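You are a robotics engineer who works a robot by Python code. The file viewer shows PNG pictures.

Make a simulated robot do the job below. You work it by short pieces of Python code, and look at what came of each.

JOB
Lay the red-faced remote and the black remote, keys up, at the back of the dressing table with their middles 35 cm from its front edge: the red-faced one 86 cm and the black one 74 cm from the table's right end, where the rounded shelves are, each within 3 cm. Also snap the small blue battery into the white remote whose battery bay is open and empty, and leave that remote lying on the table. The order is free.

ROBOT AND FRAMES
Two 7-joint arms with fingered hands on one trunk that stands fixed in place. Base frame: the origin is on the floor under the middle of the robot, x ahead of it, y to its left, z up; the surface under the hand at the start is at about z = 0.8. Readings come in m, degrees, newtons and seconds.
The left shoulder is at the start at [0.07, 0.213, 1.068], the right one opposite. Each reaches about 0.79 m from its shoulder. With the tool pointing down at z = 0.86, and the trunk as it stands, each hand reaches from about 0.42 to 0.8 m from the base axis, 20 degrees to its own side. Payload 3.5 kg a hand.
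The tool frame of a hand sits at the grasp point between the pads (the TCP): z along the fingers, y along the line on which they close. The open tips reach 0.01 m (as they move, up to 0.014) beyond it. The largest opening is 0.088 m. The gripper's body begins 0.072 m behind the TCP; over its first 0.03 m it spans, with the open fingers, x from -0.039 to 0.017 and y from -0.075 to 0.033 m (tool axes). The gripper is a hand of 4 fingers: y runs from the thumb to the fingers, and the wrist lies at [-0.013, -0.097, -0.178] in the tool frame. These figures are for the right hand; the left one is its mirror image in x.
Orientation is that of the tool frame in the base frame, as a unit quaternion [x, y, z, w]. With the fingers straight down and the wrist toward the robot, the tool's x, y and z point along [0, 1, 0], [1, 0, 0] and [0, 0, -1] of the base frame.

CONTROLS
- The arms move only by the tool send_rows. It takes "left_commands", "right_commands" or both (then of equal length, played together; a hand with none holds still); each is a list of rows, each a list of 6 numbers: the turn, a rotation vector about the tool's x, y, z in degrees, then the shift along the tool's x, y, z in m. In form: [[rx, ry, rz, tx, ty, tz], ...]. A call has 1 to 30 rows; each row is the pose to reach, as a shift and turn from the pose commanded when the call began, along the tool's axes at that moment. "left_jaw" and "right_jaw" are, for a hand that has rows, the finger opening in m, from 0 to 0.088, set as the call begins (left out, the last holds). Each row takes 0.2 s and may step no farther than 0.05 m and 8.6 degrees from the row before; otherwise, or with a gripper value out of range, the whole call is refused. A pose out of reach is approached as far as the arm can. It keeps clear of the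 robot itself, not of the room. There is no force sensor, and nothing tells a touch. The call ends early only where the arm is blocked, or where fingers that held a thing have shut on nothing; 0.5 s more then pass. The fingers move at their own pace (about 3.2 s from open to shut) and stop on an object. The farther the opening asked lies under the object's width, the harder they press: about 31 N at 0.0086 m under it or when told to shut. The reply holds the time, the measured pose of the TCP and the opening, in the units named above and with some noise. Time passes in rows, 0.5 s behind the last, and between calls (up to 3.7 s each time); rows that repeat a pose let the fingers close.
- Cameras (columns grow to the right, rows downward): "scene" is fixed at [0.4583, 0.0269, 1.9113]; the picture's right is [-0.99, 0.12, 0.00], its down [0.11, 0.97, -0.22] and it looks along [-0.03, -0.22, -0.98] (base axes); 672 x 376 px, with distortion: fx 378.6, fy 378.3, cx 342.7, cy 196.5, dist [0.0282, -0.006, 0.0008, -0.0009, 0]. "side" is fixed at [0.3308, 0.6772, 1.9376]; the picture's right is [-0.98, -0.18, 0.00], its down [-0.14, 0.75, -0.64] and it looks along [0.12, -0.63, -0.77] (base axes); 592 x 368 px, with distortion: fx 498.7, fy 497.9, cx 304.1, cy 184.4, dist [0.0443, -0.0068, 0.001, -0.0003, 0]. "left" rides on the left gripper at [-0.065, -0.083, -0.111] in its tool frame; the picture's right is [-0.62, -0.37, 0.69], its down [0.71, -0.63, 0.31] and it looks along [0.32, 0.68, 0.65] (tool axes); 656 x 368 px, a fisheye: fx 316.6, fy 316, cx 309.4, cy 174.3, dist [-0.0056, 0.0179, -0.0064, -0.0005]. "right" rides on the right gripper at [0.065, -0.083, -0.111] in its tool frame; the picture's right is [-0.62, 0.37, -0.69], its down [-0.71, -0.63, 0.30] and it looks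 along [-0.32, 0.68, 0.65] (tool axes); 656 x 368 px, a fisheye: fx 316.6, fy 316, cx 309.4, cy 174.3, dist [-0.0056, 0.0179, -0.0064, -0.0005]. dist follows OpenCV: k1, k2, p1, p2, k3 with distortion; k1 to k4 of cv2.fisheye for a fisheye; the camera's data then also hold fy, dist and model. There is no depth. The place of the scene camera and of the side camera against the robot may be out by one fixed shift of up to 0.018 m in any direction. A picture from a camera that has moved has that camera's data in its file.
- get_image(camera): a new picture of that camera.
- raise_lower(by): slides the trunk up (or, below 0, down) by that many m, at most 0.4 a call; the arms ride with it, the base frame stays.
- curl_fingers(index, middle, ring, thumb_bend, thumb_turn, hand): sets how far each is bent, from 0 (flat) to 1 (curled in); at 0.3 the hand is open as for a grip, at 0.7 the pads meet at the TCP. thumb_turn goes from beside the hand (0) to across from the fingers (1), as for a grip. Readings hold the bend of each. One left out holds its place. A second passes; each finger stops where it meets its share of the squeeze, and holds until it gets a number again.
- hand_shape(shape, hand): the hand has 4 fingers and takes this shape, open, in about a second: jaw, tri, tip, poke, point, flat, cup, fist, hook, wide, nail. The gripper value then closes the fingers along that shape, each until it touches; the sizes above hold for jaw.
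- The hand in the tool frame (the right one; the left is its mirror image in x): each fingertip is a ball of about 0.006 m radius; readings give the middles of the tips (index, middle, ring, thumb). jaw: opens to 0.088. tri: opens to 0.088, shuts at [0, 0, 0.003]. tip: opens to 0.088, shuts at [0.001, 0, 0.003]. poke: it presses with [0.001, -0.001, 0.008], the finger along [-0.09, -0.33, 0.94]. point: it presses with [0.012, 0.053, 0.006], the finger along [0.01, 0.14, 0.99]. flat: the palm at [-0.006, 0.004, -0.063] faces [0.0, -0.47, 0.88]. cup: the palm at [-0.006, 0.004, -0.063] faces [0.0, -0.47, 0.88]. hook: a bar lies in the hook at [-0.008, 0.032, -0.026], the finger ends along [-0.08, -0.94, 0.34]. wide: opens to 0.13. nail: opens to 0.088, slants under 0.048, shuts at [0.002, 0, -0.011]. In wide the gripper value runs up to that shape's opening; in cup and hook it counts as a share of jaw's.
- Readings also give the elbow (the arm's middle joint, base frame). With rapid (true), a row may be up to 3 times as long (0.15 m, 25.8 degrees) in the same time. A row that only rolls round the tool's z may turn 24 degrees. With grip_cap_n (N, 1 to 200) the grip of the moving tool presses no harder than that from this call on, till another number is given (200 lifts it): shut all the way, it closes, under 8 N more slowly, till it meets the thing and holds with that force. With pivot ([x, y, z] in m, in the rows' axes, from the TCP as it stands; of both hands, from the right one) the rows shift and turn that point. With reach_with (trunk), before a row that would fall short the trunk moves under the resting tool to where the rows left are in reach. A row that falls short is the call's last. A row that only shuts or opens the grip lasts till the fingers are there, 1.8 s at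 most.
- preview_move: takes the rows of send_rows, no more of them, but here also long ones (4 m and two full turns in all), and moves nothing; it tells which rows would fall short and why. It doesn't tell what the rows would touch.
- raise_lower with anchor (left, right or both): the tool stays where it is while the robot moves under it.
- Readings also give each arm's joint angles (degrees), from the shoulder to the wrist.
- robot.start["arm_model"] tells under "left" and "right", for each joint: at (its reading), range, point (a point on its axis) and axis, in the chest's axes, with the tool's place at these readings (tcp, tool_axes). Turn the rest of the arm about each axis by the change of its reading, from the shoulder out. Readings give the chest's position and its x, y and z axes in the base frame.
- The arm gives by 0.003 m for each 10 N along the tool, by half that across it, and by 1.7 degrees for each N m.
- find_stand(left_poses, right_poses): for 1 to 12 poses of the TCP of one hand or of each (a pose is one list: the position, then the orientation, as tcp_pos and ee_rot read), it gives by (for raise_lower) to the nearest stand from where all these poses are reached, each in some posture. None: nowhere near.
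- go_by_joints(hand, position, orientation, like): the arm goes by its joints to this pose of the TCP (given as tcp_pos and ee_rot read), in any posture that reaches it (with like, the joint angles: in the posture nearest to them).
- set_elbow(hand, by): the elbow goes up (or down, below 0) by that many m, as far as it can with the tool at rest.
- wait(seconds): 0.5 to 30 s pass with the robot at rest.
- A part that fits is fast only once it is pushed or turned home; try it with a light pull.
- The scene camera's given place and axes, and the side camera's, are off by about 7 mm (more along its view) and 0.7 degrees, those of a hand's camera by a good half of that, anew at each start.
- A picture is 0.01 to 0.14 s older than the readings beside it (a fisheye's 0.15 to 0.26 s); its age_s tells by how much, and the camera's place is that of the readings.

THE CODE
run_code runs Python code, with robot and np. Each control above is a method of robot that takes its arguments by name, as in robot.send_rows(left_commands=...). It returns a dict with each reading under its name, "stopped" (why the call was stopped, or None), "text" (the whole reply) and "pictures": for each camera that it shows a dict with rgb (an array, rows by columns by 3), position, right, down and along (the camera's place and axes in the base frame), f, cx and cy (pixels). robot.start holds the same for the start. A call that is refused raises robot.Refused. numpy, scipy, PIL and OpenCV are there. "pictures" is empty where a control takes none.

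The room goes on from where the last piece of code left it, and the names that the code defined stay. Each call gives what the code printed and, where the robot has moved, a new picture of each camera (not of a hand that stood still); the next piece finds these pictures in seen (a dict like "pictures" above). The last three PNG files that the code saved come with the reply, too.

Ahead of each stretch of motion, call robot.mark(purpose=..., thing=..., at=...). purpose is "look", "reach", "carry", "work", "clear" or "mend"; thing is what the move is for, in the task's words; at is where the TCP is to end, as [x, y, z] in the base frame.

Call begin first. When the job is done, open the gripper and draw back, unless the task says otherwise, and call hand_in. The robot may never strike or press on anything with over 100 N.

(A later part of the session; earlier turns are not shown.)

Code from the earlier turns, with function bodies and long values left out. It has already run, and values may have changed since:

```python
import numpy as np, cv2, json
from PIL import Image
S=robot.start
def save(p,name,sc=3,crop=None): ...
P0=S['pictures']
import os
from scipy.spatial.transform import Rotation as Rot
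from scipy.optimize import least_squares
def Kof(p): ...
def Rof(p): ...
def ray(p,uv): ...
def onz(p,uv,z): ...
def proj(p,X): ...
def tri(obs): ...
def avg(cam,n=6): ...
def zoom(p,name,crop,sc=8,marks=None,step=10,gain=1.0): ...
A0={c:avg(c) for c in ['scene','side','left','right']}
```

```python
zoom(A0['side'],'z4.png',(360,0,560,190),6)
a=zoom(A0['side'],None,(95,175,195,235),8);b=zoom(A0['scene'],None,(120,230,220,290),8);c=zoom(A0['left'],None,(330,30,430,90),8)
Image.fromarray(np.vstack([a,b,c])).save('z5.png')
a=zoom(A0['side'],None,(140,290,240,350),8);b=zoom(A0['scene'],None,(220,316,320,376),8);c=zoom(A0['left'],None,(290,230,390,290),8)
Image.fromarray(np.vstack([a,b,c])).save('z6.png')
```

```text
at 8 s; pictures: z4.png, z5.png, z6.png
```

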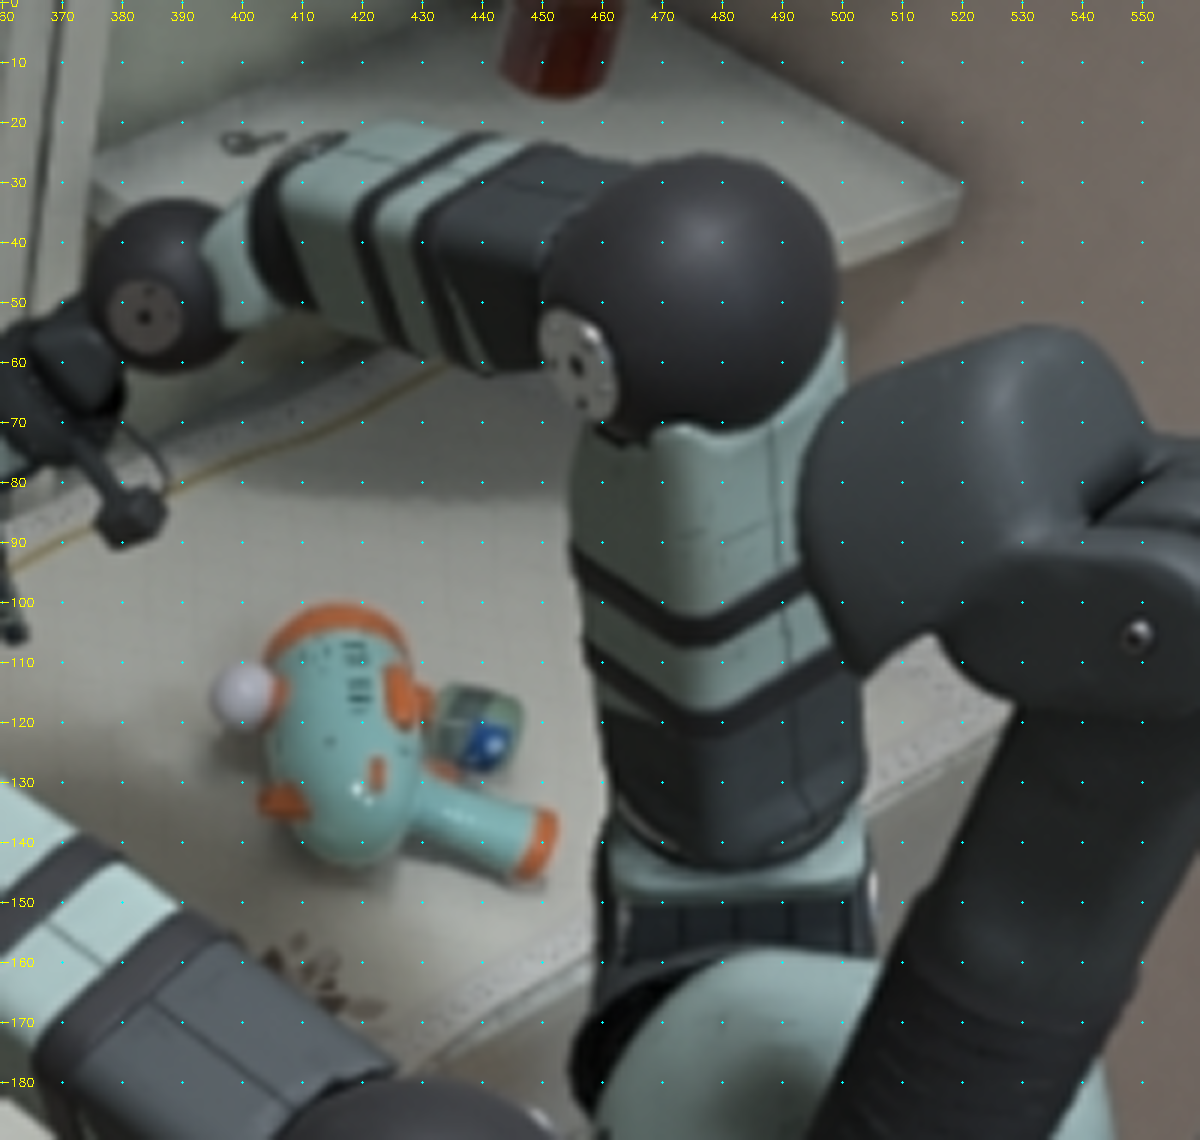

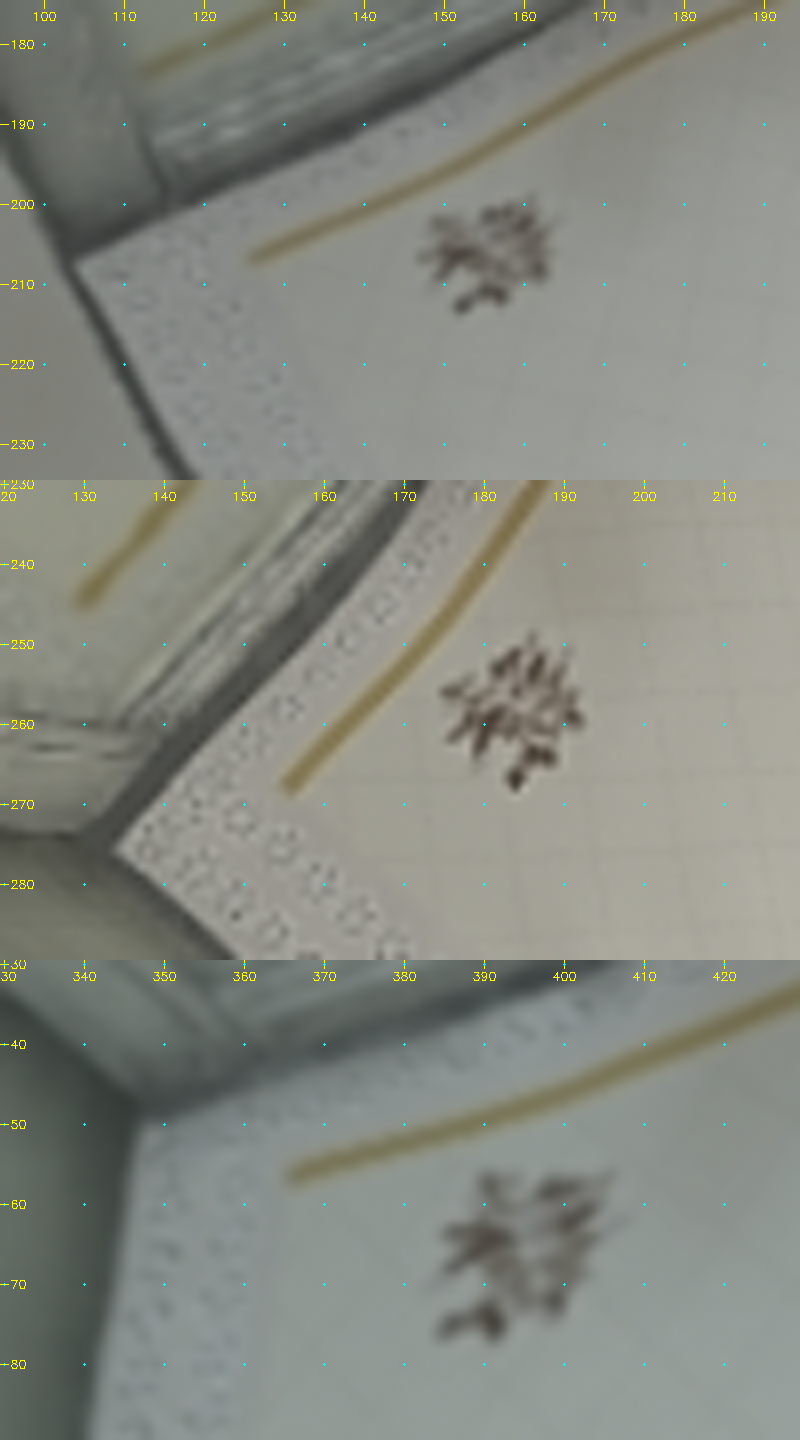

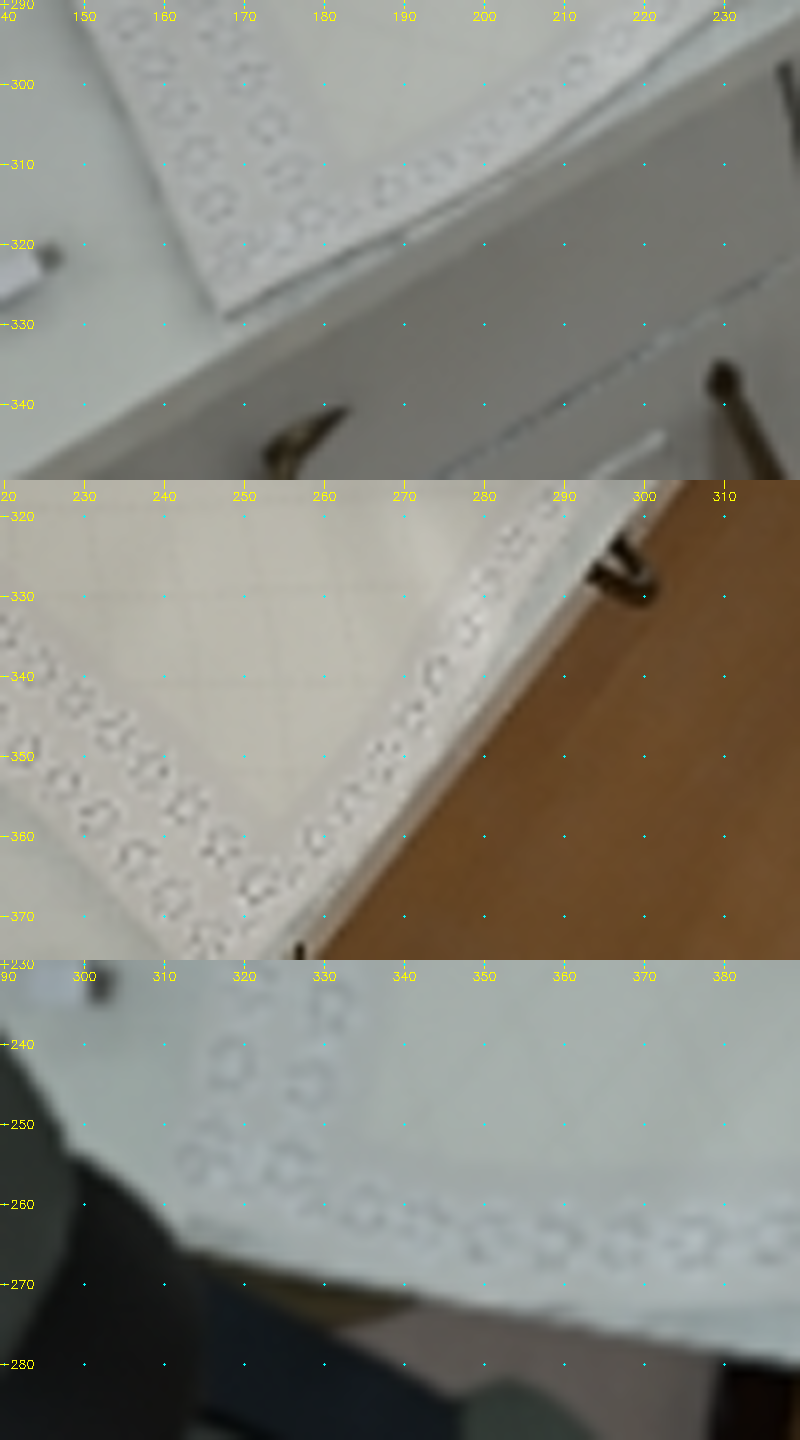

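```python
OBS={
'hole':dict(scene=(278.7,241.0),side=(250.9,210.8),left=(514.9,144.4),right=(139.6,9.3)),
'orange':dict(scene=(318.3,240.2),side=(290.2,220.5),left=(574.5,214),right=(66.6,37.2)),
'mute':dict(scene=(314.9,235.4),side=(288.7,215.3),left=(578.3,199),right=(79,42.5)),
'ok':dict(scene=(331.3,223.8),side=(308.3,210.3),right=(56.6,78.5)),
'bat':dict(scene=(283.3,216.3),side=(263.4,195.2),left=(560.3,115.3),right=(158.6,57.2)),
'lab1':dict(left=(488.2,160.8),scene=(275.6,254.9),side=(243.3,221.8)),
'lab2':dict(left=(507.8,175.7),scene=(287.1,252.5),side=(255.5,222.2)),
'lab3':dict(left=(495.3,192.2),scene=(288.7,261.6),side=(254.5,229.6)),
'lab4':dict(left=(476.3,176.8),scene=(277.2,264),side=(241.9,229.2)),
'bay1':dict(left=(474.7,184.7),side=(243.3,232.2),scene=(279.4,266.5)),
'bay2':dict(left=(488.3,195.3),side=(252.3,232.4),scene=(287.8,264.9)),
'bay3':dict(left=(463.5,226.2),side=(250.1,247.5)),
'bay4':dict(left=(450.8,214.5),side=(240.7,247.3)),
'T_yel':dict(side=(125.5,207),scene=(155.2,268.4),left=(365.5,56.8)),
'T_leaf':dict(side=(152,212.8),scene=(183.9,266.8),left=(385.7,75.3)),
'r1':dict(scene=(335.6,178.2),right=(116.8,187.7),side=(325,175.8)),
'r3':dict(scene=(344.6,178.2),right=(96.8,203.3),side=(334,177.8)),
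'r26':dict(scene=(339.3,155.6),right=(153.2,248.8)),
'pb1':dict(scene=(373.5,156.4),right=(81,321)),
'pb4':dict(scene=(373.5,148),right=(101.8,341.6)),
'T_tip':dict(scene=(304.3,245.5),side=(274,224.2),left=(545.8,195.4),right=(90,29.3)),
'T_l2':dict(side=(259.5,252.6),left=(481,241)),
'wcap':dict(scene=(386,84.5),side=(383.7,52.3)),
'toy1':dict(scene=(417.5,101),side=(422.4,128.7)),
'toy2':dict(scene=(408.7,96.3),side=(414.5,123.3)),
}
for k,o in OBS.items():
    X,e=tri([(A0[c],np.array(uv)) for c,uv in o.items()]); print(k,X,dict(zip(o,[list(map(float,x)) for x in e])))
def pose(r,h): return np.array(r[h+'_tcp_pos']),Rot.from_quat(r[h+'_ee_rot']).as_matrix()
def tips(r,h):
    p,R=pose(r,h); return p+np.array(r[h+'_fingertips'])@R.T
TL=tips(S,'left');TR=tips(S,'right')
a=zoom(A0['side'],None,(215,165,295,215),8,marks=proj(A0['side'],TL));b=zoom(A0['side'],None,(305,70,385,120),8,marks=proj(A0['side'],TR))
c=zoom(A0['scene'],None,(250,270,330,320),8,marks=proj(A0['scene'],TL));d=zoom(A0['scene'],None,(300,90,380,140),8,marks=proj(A0['scene'],TR))
Image.fromarray(np.vstack([np.hstack([a,b]),np.hstack([c,d])])).save('z1.png')
a=zoom(A0['left'],None,(230,130,410,350),4,marks=proj(A0['left'],TL),step=20,gain=1.4);b=zoom(A0['right'],None,(220,140,400,360),4,marks=proj(A0['right'],TR),step=20,gain=1.4)
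Image.fromarray(np.hstack([a,b])).save('z2.png')
print(proj(A0['left'],TL),proj(A0['right'],TR))
```

```text
hole [ 0.6296 -0.1142  0.8284] {'scene': [-1.3, -1.7], 'side': [-0.0, -0.3], 'left': [-0.5, 4.4], 'right': [-1.1, -0.6]}
orange [ 0.5175 -0.1037  0.8239] {'scene': [-1.3, -1.7], 'side': [-0.5, -0.1], 'left': [-0.0, 5.8], 'right': [-0.5, -0.5]}
mute [ 0.5255 -0.119   0.8251] {'scene': [-1.3, -1.9], 'side': [-0.7, 0.0], 'left': [0.4, 5.4], 'right': [-1.0, -0.8]}
ok [ 0.4737 -0.1449  0.8247] {'scene': [-0.7, -1.2], 'side': [-0.2, 0.5], 'right': [-2.5, -0.7]}
bat [ 0.6131 -0.187   0.8128] {'scene': [-1.3, -1.7], 'side': [-0.2, -0.5], 'left': [0.2, 4.0], 'right': [-1.8, -1.0]}
lab1 [ 0.6408 -0.0748  0.8289] {'left': [-0.9, 5.5], 'scene': [-1.2, -1.4], 'side': [-0.1, -0.7]}
lab2 [ 0.6076 -0.0779  0.8309] {'left': [-1.0, 5.8], 'scene': [-1.1, -1.5], 'side': [-0.2, -0.6]}
lab3 [ 0.6047 -0.0529  0.8312] {'left': [-1.3, 6.0], 'scene': [-1.0, -1.8], 'side': [-0.5, -0.5]}
lab4 [ 0.6381 -0.0498  0.8289] {'left': [-1.2, 5.5], 'scene': [-1.1, -1.7], 'side': [-0.2, -0.5]}
bay1 [ 0.6327 -0.0419  0.8274] {'left': [-0.8, 5.4], 'side': [-0.3, -0.5], 'scene': [-1.1, -1.5]}
bay2 [ 0.6087 -0.0442  0.8294] {'left': [-1.1, 6.3], 'side': [-0.5, -0.5], 'scene': [-1.1, -1.8]}
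bay3 [ 0.6065 -0.0016  0.8214] {'left': [1.7, 2.5], 'side': [-1.3, -0.6]}
bay4 [0.6309 0.0014 0.8202] {'left': [1.4, 2.2], 'side': [-1.1, -0.6]}
T_yel [ 0.9867 -0.0806  0.8065] {'side': [0.6, -1.0], 'scene': [-1.2, -1.8], 'left': [-1.2, 4.1]}
T_leaf [ 0.9063 -0.0749  0.8063] {'side': [0.4, -1.0], 'scene': [-1.2, -1.6], 'left': [-1.1, 4.4]}
r1 [ 0.4471 -0.2817  0.822 ] {'scene': [-1.1, -1.5], 'right': [-3.8, -1.4], 'side': [0.2, 0.5]}
r3 [ 0.42   -0.2786  0.822 ] {'scene': [-1.0, -1.5], 'right': [-3.5, -1.4], 'side': [0.2, 0.6]}
r26 [ 0.4278 -0.3521  0.8174] {'scene': [-1.0, -1.4], 'right': [-4.8, -0.8]}
pb1 [ 0.3197 -0.3464  0.7785] {'scene': [-0.7, -0.2], 'right': [-1.7, 1.0]}
pb4 [ 0.3147 -0.3792  0.7651] {'scene': [-0.8, -0.3], 'right': [-2.1, 1.1]}
T_tip [ 0.5617 -0.0967  0.8052] {'scene': [-1.8, -2.1], 'side': [-0.3, -0.2], 'left': [-0.5, 5.8], 'right': [-1.3, -0.6]}
T_l2 [ 0.5832 -0.0044  0.7981] {'side': [-1.2, -0.4], 'left': [1.6, 2.1]}
wcap [ 0.3295 -0.3428  1.2283] {'scene': [-0.2, 0.1], 'side': [0.2, -0.1]}
toy1 [ 0.1824 -0.4611  0.8936] {'scene': [-0.2, 0.1], 'side': [0.2, -0.1]}
toy2 [ 0.2068 -0.4771  0.8969] {'scene': [-0.3, 0.1], 'side': [0.3, -0.1]}
[[296.5594 163.6404]
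 [282.8021 181.9173]
 [265.2908 195.9418]
 [368.9923 321.5458]] [[325.1769 165.9443]
 [339.1157 182.28  ]
 [356.4041 196.9852]
 [251.1257 324.3788]]
at 8 s; pictures: z1.png, z2.png
```

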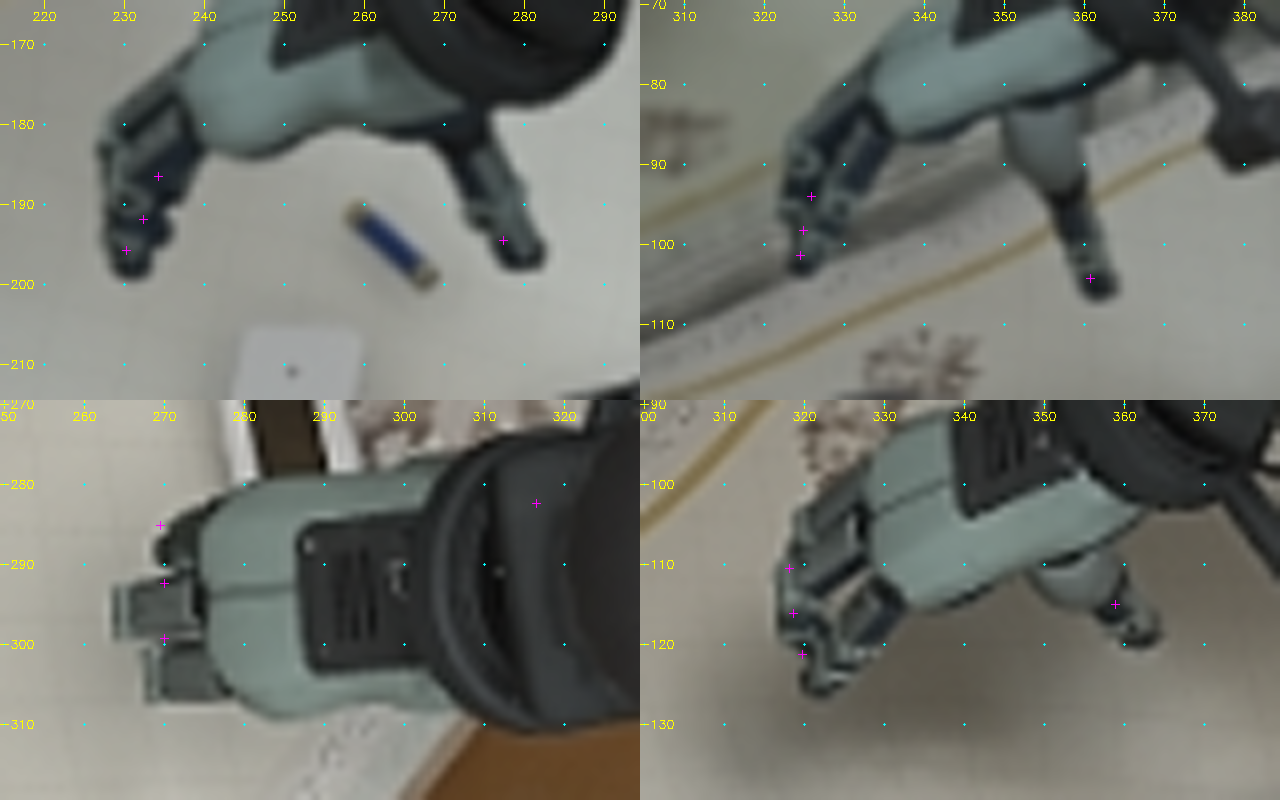

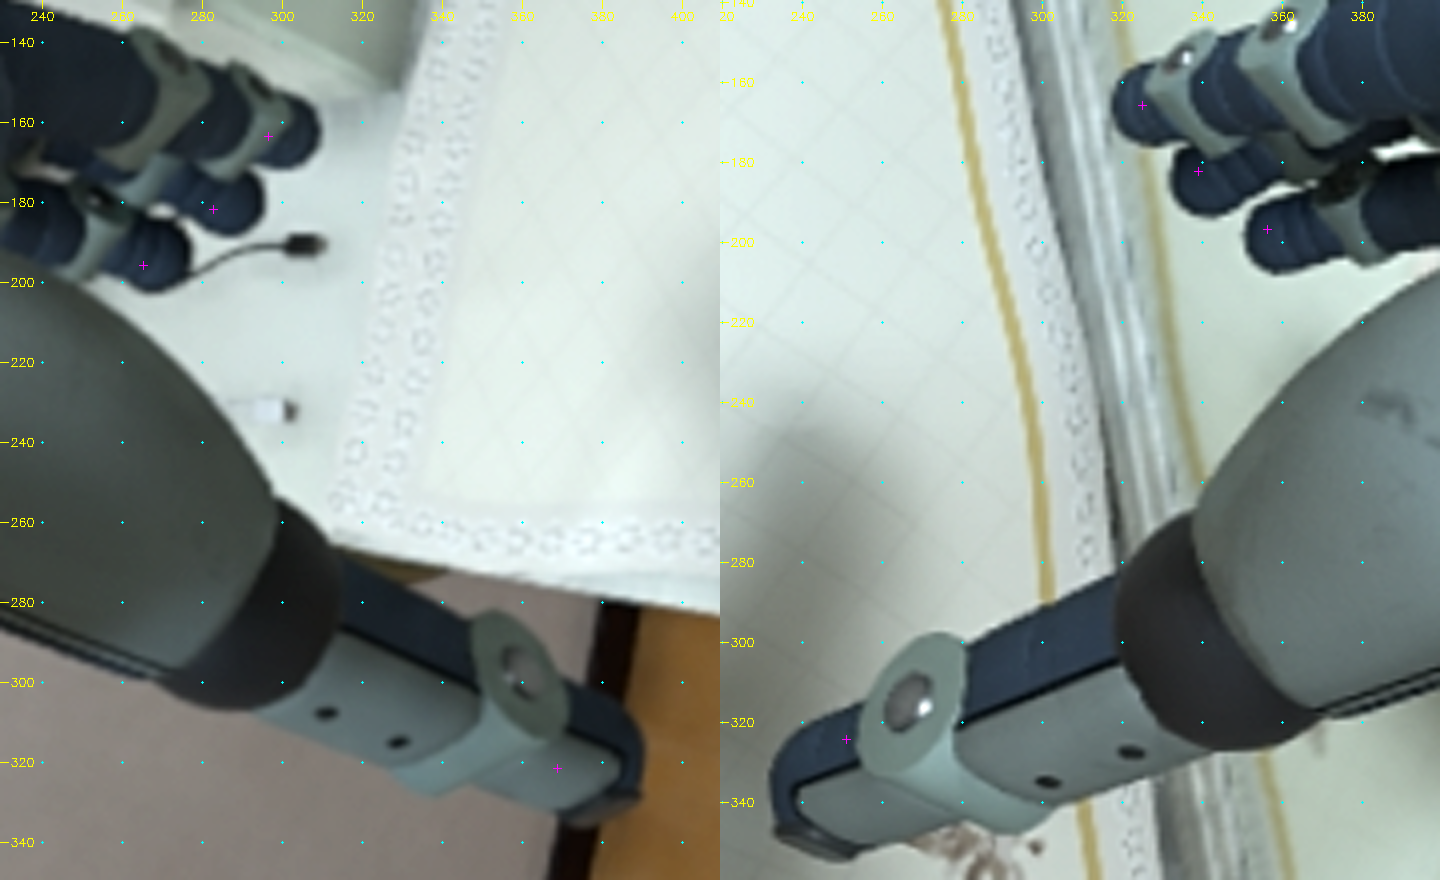

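```python
VIEWS={c:(c,A0[c]) for c in A0}   # name -> (camera, picture)
KNOWN=[]  # (view, X, uv, sigma)
tl=np.array([[-0.005,0.049,0.002],[0.0092,0.050,0.003],[0.0232,0.050,-0.0003],[0,-0.05,0.001]])
pL,RL=pose(S,'left');pR,RR=pose(S,'right')
TL=pL+tl@RL.T;TR=pR+(tl*[-1,1,1])@RR.T
VIEWS['left00']=('left',P0['left']);VIEWS['right00']=('right',P0['right'])
for X,uv in zip(TL,[(300,162.5),(286,179.3),(268,193.2)]): KNOWN.append(('left00',X,uv,1.2))
for X,uv in zip(TR,[(327.5,166),(342,184.2),(360.2,198.8)]): KNOWN.append(('right00',X,uv,1.2))
KNOWN+= [('side',TL[2],(230.7,196.4),1),('side',TL[3],(279.2,194.8),1),('side',TR[0],(324.8,101.7),1),('side',TR[3],(361.5,104.5),1),
 ('scene',TR[0],(322,124),1),('scene',TR[3],(361.7,117.6),1)]
CAMS=['scene','side','left','right']
def corr(cam,p,cal):
    i=CAMS.index(cam);c=cal[6*i:6*i+6];R=Rof(p)
    q=dict(p);q['position']=np.array(p['position'])+R@c[3:]+(cal[24:27] if i<2 else 0)
    R2=R@Rot.from_rotvec(c[:3]).as_matrix();q['right'],q['down'],q['along']=R2.T;return q
GROUPS={'T_':None}
SAMEZ=[['hole','lab1','lab2','lab3','lab4','bay1','bay2','bay3','bay4'],['r1','r3','r26'],['pb1','pb4'],['orange','mute','ok']]
def BA(cal0=None,verbose=True):
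    names=list(OBS)
    cal0=np.zeros(27) if cal0 is None else cal0
    X0=np.array([tri([(corr(*VIEWS[v],cal0),np.array(uv)) for v,uv in OBS[n].items()])[0] for n in names])
    byv={}
    for i,n in enumerate(names):
        for v,uv in OBS[n].items(): byv.setdefault(v,[[],[]]); byv[v][0].append(i);byv[v][1].append(uv)
    groups=SAMEZ+[[n for n in names if n.startswith('T_')]]
    sig=np.r_[([np.radians(.5)]*3+[.005,.005,.009])*2,([np.radians(.3)]*3+[.0025,.0025,.004])*2,[.008]*3]
    def f(x,rep=False):
        cal=x[:27];X=x[27:].reshape(-1,3);res=[cal/sig]
        V={v:corr(*VIEWS[v],cal) for v in VIEWS}
        for v,(ii,uv) in byv.items():
            e=np.atleast_2d(proj(V[v],X[ii]))-np.array(uv); res.append(e.ravel()/(0.35 if VIEWS[v][0] in('scene','side') else 0.6))
            if rep: print(v,'rms',np.sqrt((e**2).mean()).round(2),[(names[i],np.round(x,1)) for i,x in zip(ii,e) if np.abs(x).max()>1.2])
        for v,Xk,uv,s in KNOWN:
            e=proj(V[v],Xk)-uv;res.append(e/s)
            if rep and np.abs(e).max()>1: print('known',v,e)
        for g in groups:
            z=X[[names.index(n) for n in g if n in names],2];res.append((z-z.mean())/0.0007)
        return np.concatenate(res)
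    s=least_squares(f,np.r_[cal0,X0.ravel()],loss='soft_l1',f_scale=2,x_scale=0.003)
    if verbose:f(s.x,True)
    cal=s.x[:27];X=dict(zip(names,s.x[27:].reshape(-1,3)))
    C=np.linalg.inv(s.jac.T@s.jac);sd=dict(zip(names,np.sqrt(np.diag(C))[27:].reshape(-1,3)))
    if verbose:
        for i,c in enumerate(CAMS): print(c,np.degrees(cal[6*i:6*i+3]),cal[6*i+3:6*i+6])
        print(cal[24:])
    return cal,X,sd
CAL,PTS,SD=BA()
for n in PTS: print(n,PTS[n],SD[n])
```

```text
scene rms 0.14 []
side rms 0.12 []
left rms 0.14 []
right rms 0.15 []
scene [ 0.3265 -0.3288  0.0584] [ 0.0011 -0.0019 -0.0016]
side [0.2493 0.0476 0.4033] [-0.0023  0.0022  0.0028]
left [-0.431   0.0022  0.0135] [-0.0022 -0.0002 -0.0021]
right [ 0.0543 -0.0504  0.1175] [-0.0011 -0.001   0.0052]
[ 0.0019 -0.0002 -0.003 ]
hole [ 0.6327 -0.1172  0.8273] [0.0017 0.0011 0.0023]
orange [ 0.5201 -0.1067  0.8244] [0.0014 0.0011 0.0023]
mute [ 0.5283 -0.122   0.8247] [0.0014 0.0011 0.0023]
ok [ 0.478  -0.1491  0.8249] [0.0013 0.0011 0.0023]
bat [ 0.6162 -0.1901  0.8117] [0.0017 0.0011 0.0026]
lab1 [ 0.6446 -0.0786  0.8271] [0.0018 0.0011 0.0023]
lab2 [ 0.6116 -0.0821  0.8273] [0.0016 0.0011 0.0023]
lab3 [ 0.6087 -0.0569  0.8274] [0.0016 0.0011 0.0023]
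lab4 [ 0.6418 -0.0533  0.8272] [0.0018 0.0011 0.0023]
bay1 [ 0.6359 -0.0451  0.8271] [0.0017 0.0011 0.0023]
bay2 [ 0.6124 -0.0479  0.8273] [0.0017 0.0011 0.0023]
bay3 [ 0.6063 -0.0003  0.8274] [0.0017 0.0012 0.0023]
bay4 [0.6302 0.0029 0.8272] [0.0018 0.0012 0.0023]
T_yel [ 0.9916 -0.0845  0.8055] [0.0038 0.0017 0.0026]
T_leaf [ 0.9109 -0.0787  0.8054] [0.0033 0.0016 0.0026]
r1 [ 0.4513 -0.2853  0.8229] [0.0013 0.0011 0.0026]
r3 [ 0.4243 -0.282   0.8229] [0.0013 0.0011 0.0026]
r26 [ 0.432  -0.3547  0.823 ] [0.0014 0.0013 0.0027]
pb1 [ 0.3277 -0.3425  0.814 ] [0.0014 0.0017 0.0071]
pb4 [ 0.3243 -0.3697  0.8139] [0.0015 0.0021 0.0071]
T_tip [ 0.5646 -0.0999  0.8053] [0.0015 0.0011 0.0025]
T_l2 [ 0.5829 -0.0028  0.8054] [0.0016 0.0012 0.0026]
wcap [ 0.3314 -0.3548  1.2186] [0.0014 0.0033 0.0034]
toy1 [ 0.1834 -0.4776  0.8775] [0.0019 0.0034 0.0047]
toy2 [ 0.208  -0.494   0.8809] [0.0019 0.0035 0.0048]
at 8 s; pictures: none, as the robot has not moved
```

```python
C0={c:corr(c,A0[c],CAL) for c in A0}
ZT=0.8053
def ortho(p,o,ex,ey,w,h,z,res):
    us,vs=np.meshgrid(np.arange(int(w/res))*res,np.arange(int(h/res))*res)
    X=np.array([o[0],o[1],z])+us[...,None]*np.array([ex[0],ex[1],0])+vs[...,None]*np.array([ey[0],ey[1],0])
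    uv=proj(p,X.reshape(-1,3)).reshape(*us.shape,2).astype(np.float32)
    return cv2.remap(p['rgb'],uv[...,0],uv[...,1],cv2.INTER_CUBIC)
for z in (0.802,0.805):
    print('corner',onz(C0['scene'],(520.7,36.8),z),'end',onz(C0['scene'],(463,0),z),'front',onz(C0['scene'],(493.5,72.5),z),onz(C0['scene'],(256,375),z),onz(C0['side'],(141,349),z),onz(C0['side'],(239,291),z),onz(C0['left'],(390,279.7),z),onz(C0['left'],(600,301),z))
```

```text
corner [-0.2089 -0.7005  0.802 ] end [-0.0473 -0.8629  0.802 ] front [-0.0951 -0.5837  0.802 ] [0.724  0.2312 0.802 ] [0.7903 0.295  0.802 ] [0.6074 0.1137 0.802 ] [0.6285 0.1318 0.802 ] [ 0.426  -0.0682  0.802 ]
corner [-0.2071 -0.6986  0.805 ] end [-0.046  -0.8605  0.805 ] front [-0.0936 -0.582   0.805 ] [0.7233 0.2307 0.805 ] [0.7891 0.296  0.805 ] [0.6067 0.1152 0.805 ] [0.6274 0.1305 0.805 ] [ 0.4264 -0.0681  0.805 ]
at 8 s; pictures: none, as the robot has not moved
```

```python
CORN=np.array([-0.2085,-0.6995]);a=np.radians(44.9);EU=np.array([np.cos(a),np.sin(a)]);EV=np.array([np.sin(a),-np.cos(a)])
def T2B(u,v): return CORN+u*EU+v*EV
def B2T(X): d=np.array(X)[:2]-CORN; return np.array([d@EU,d@EV])
TRED=T2B(.86,.35);TBLK=T2B(.74,.35);print(TRED,TBLK)
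def topview(p,z=ZT):
    res=0.001;im=ortho(p,T2B(1.45,.55),-EU,-EV,1.55,.65,z,res)
    px=lambda u,v:(int(round((1.45-u)/res)),int(round((.55-v)/res)))
    for u in (.86,.74): cv2.circle(im,px(u,.35),30,(255,0,255),1);cv2.drawMarker(im,px(u,.35),(255,0,255),0,8)
    cv2.line(im,px(0,0),px(1.45,0),(0,255,0),1);cv2.line(im,px(0,0),px(0,.5),(0,255,0),1)
    for u in np.arange(0,1.45,.1):
        cv2.putText(im,'%.1f'%u,px(u+.012,-.04),0,.45,(255,255,0),1)
        for v in np.arange(0,.55,.05): cv2.circle(im,px(u,v),1,(0,0,255),-1)
    return im
Image.fromarray(np.vstack([topview(C0['scene']),topview(C0['side'])])).save('z1.png')
Image.fromarray(np.vstack([topview(C0['right']),topview(C0['left'])])).save('z2.png')
```

```text
[ 0.6477 -0.3404] [ 0.5627 -0.4251]
at 8 s; pictures: z1.png, z2.png
```

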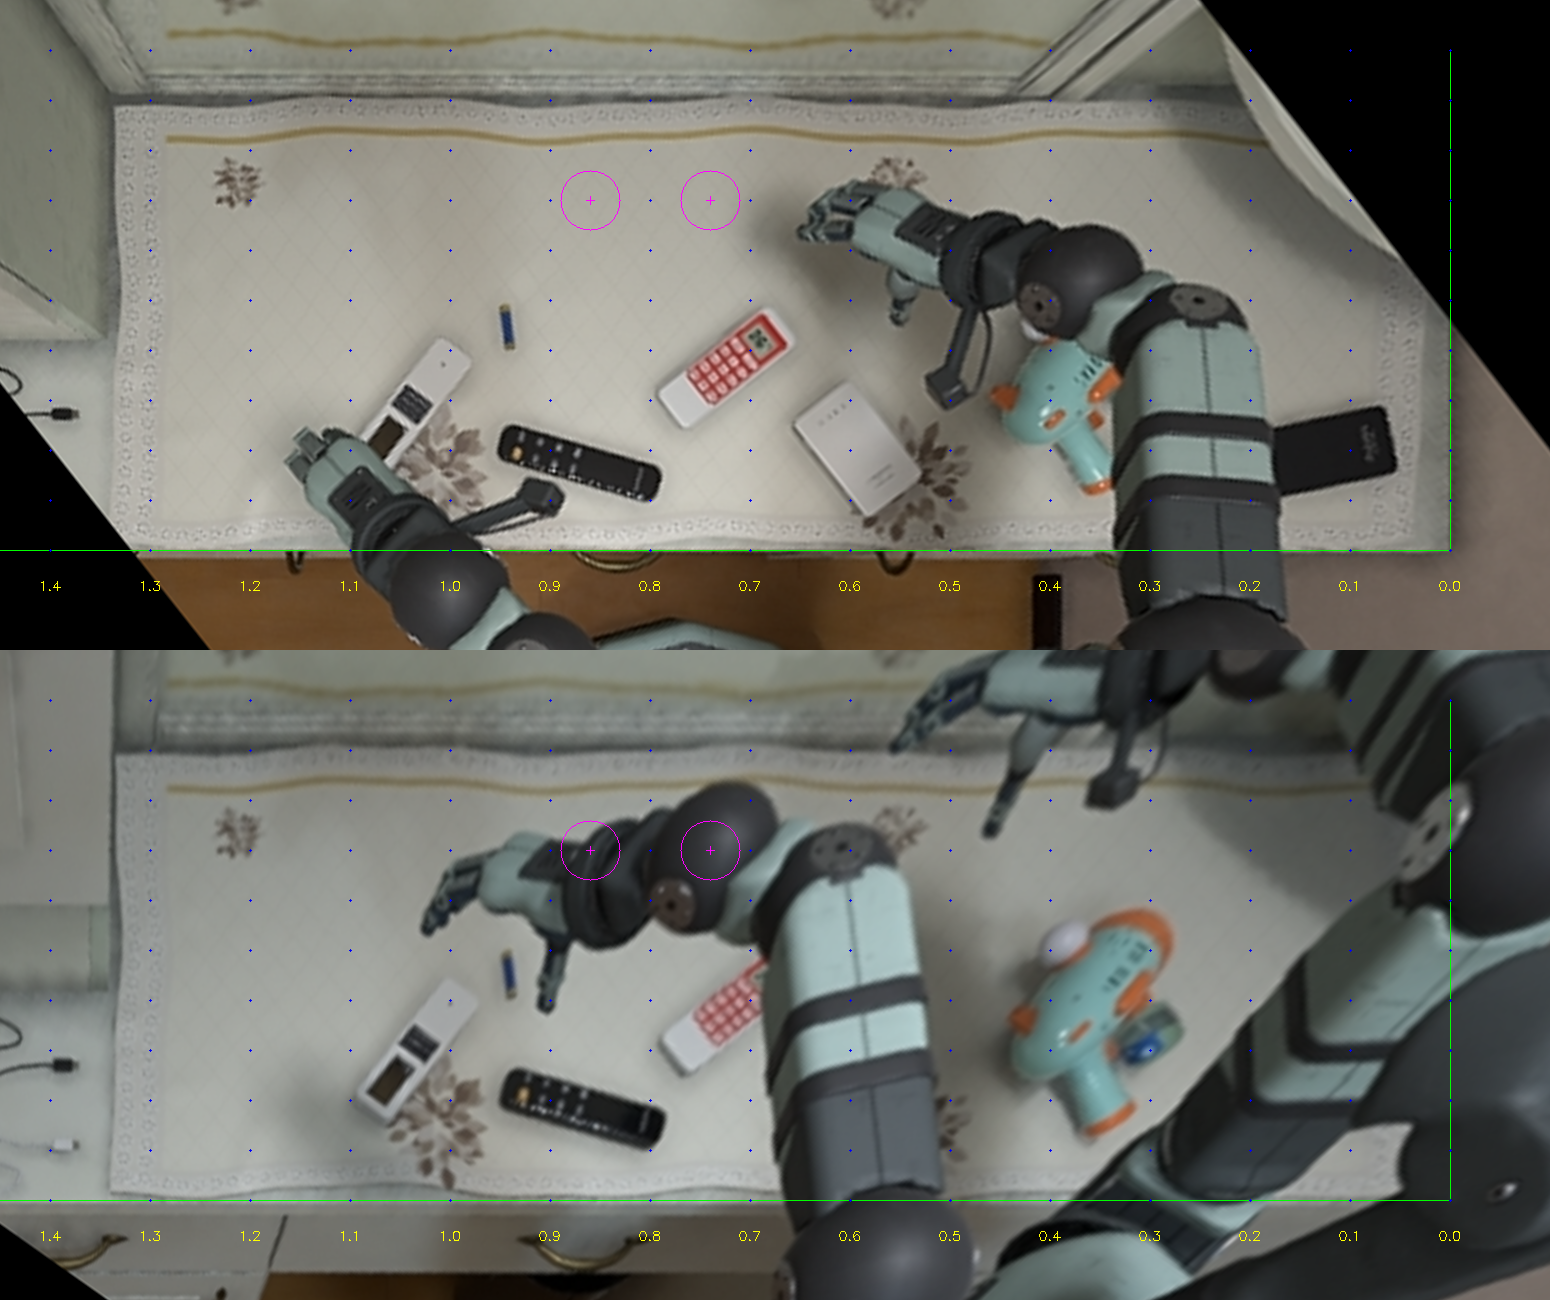

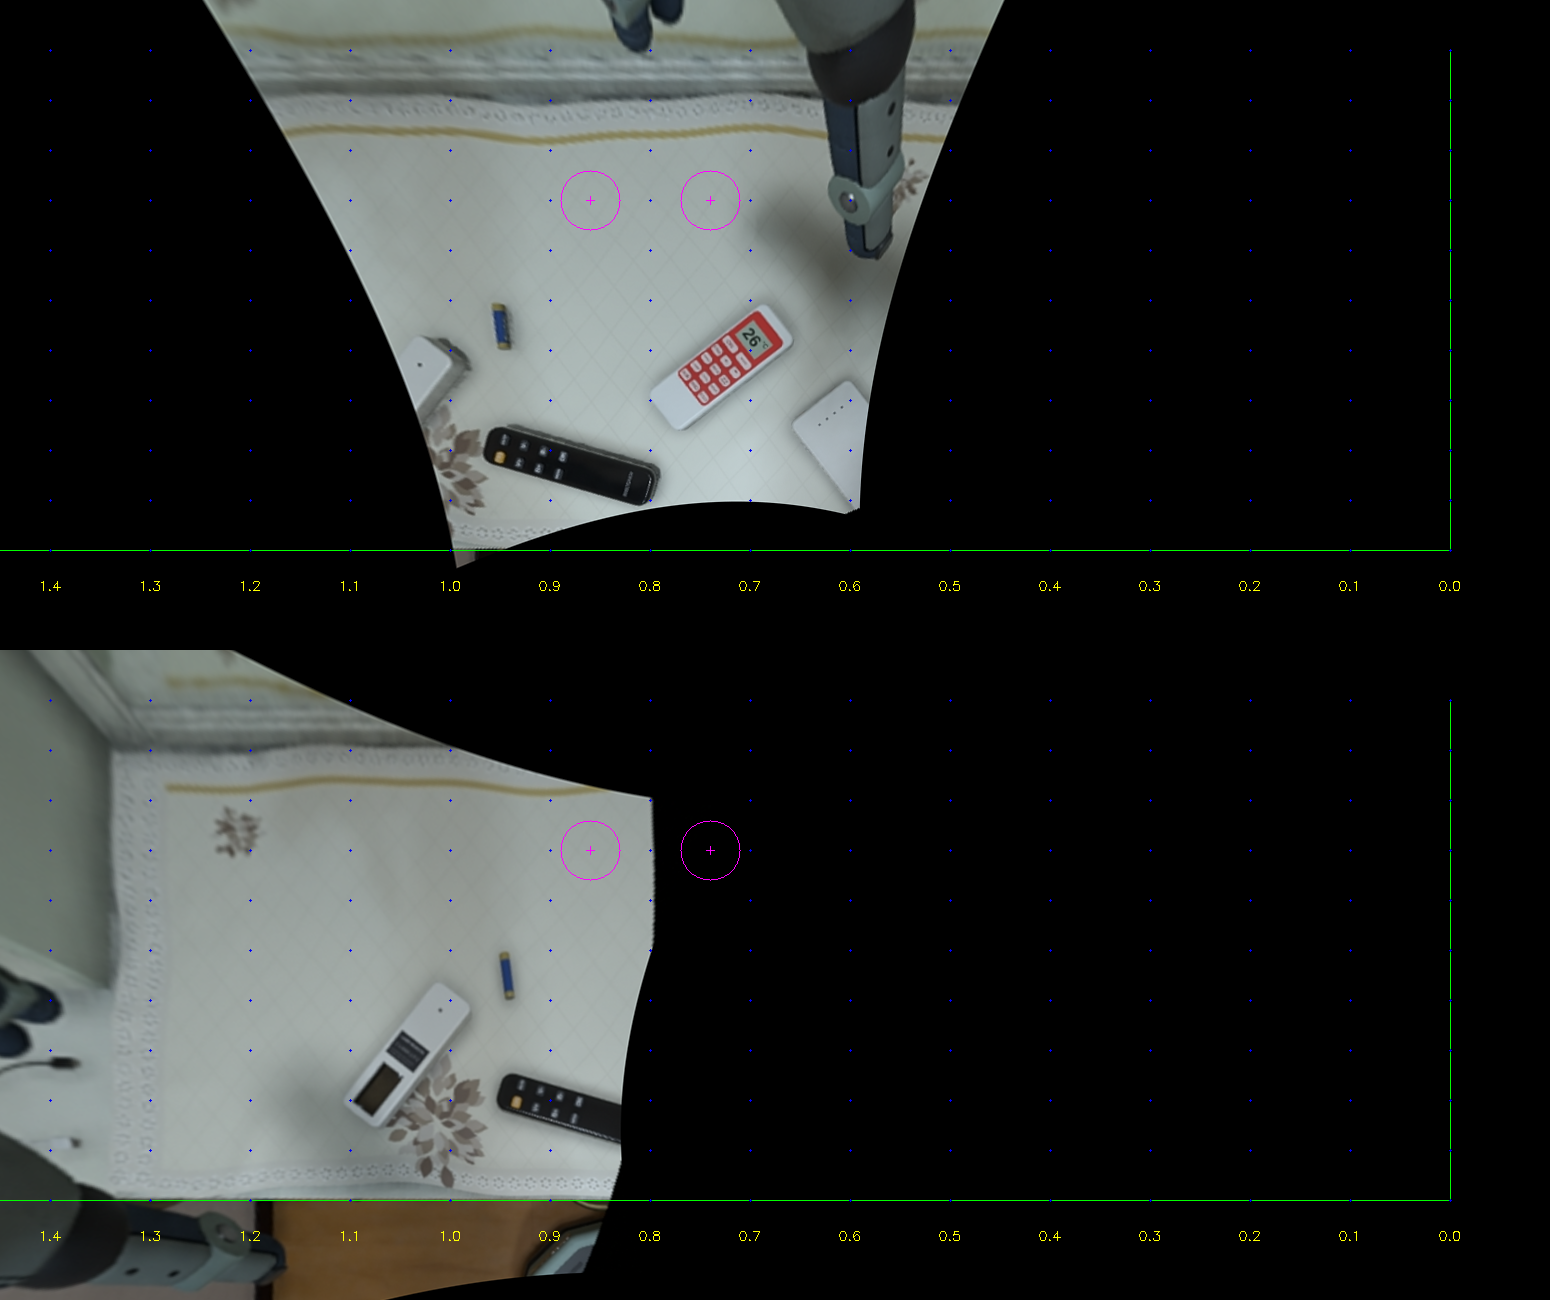

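```python
def fine(p,c,z,w=0.2,res=0.0004,ang=0,grid=0.01,gain=1.0,gamma=1.0,marks=None,h=None):
    # image up = direction ang (deg) in base; image right = ang-90
    h=h or w
    a=np.radians(ang);up=np.array([np.cos(a),np.sin(a)]);rt=np.array([np.sin(a),-np.cos(a)])
    o=np.array(c[:2])+up*h/2-rt*w/2
    im=ortho(p,o,rt,-up,w,h,z,res)
    im=np.clip(255*(im/255.*gain)**gamma,0,255).astype(np.uint8)
    n=int(w/2/grid);m=int(h/2/grid)
    for i in range(-n,n+1):
        for j in range(-m,m+1):
            cv2.circle(im,(int(round((w/2+i*grid)/res)),int(round((h/2+j*grid)/res))),2 if i==j==0 else 1,(255,0,255) if i==0 or j==0 else (0,200,255),-1)
    if marks is not None:
        for X in marks:
            d=np.array(X[:2])-o; cv2.drawMarker(im,(int(round(d@rt/res)),int(round(-d@up/res))),(0,255,0),0,9)
    return im
r1=np.hstack([fine(C0[c],(0.434,-0.314),0.823,ang=-7) for c in('scene','right','side')])
r2=np.hstack([fine(C0[c],(0.470,-0.146),0.823,ang=-61) for c in('scene','right','side')])
Image.fromarray(np.vstack([r1,r2])).save('z1.png')
r1=np.hstack([fine(C0[c],PTS['bat'],0.8107,w=0.07,res=0.0002,ang=-39,grid=.005) for c in CAMS])
bayc=np.mean([PTS['bay%d'%i] for i in (1,2,3,4)],0);print(bayc)
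r2=np.hstack([fine(C0[c],bayc,0.8273,w=0.07,res=0.0002,ang=-97,grid=.005,gamma=.5) for c in CAMS])
Image.fromarray(np.vstack([r1,r2])).save('z2.png')
```

```text
[ 0.6212 -0.0226  0.8272]
at 8 s; pictures: z1.png, z2.png
```

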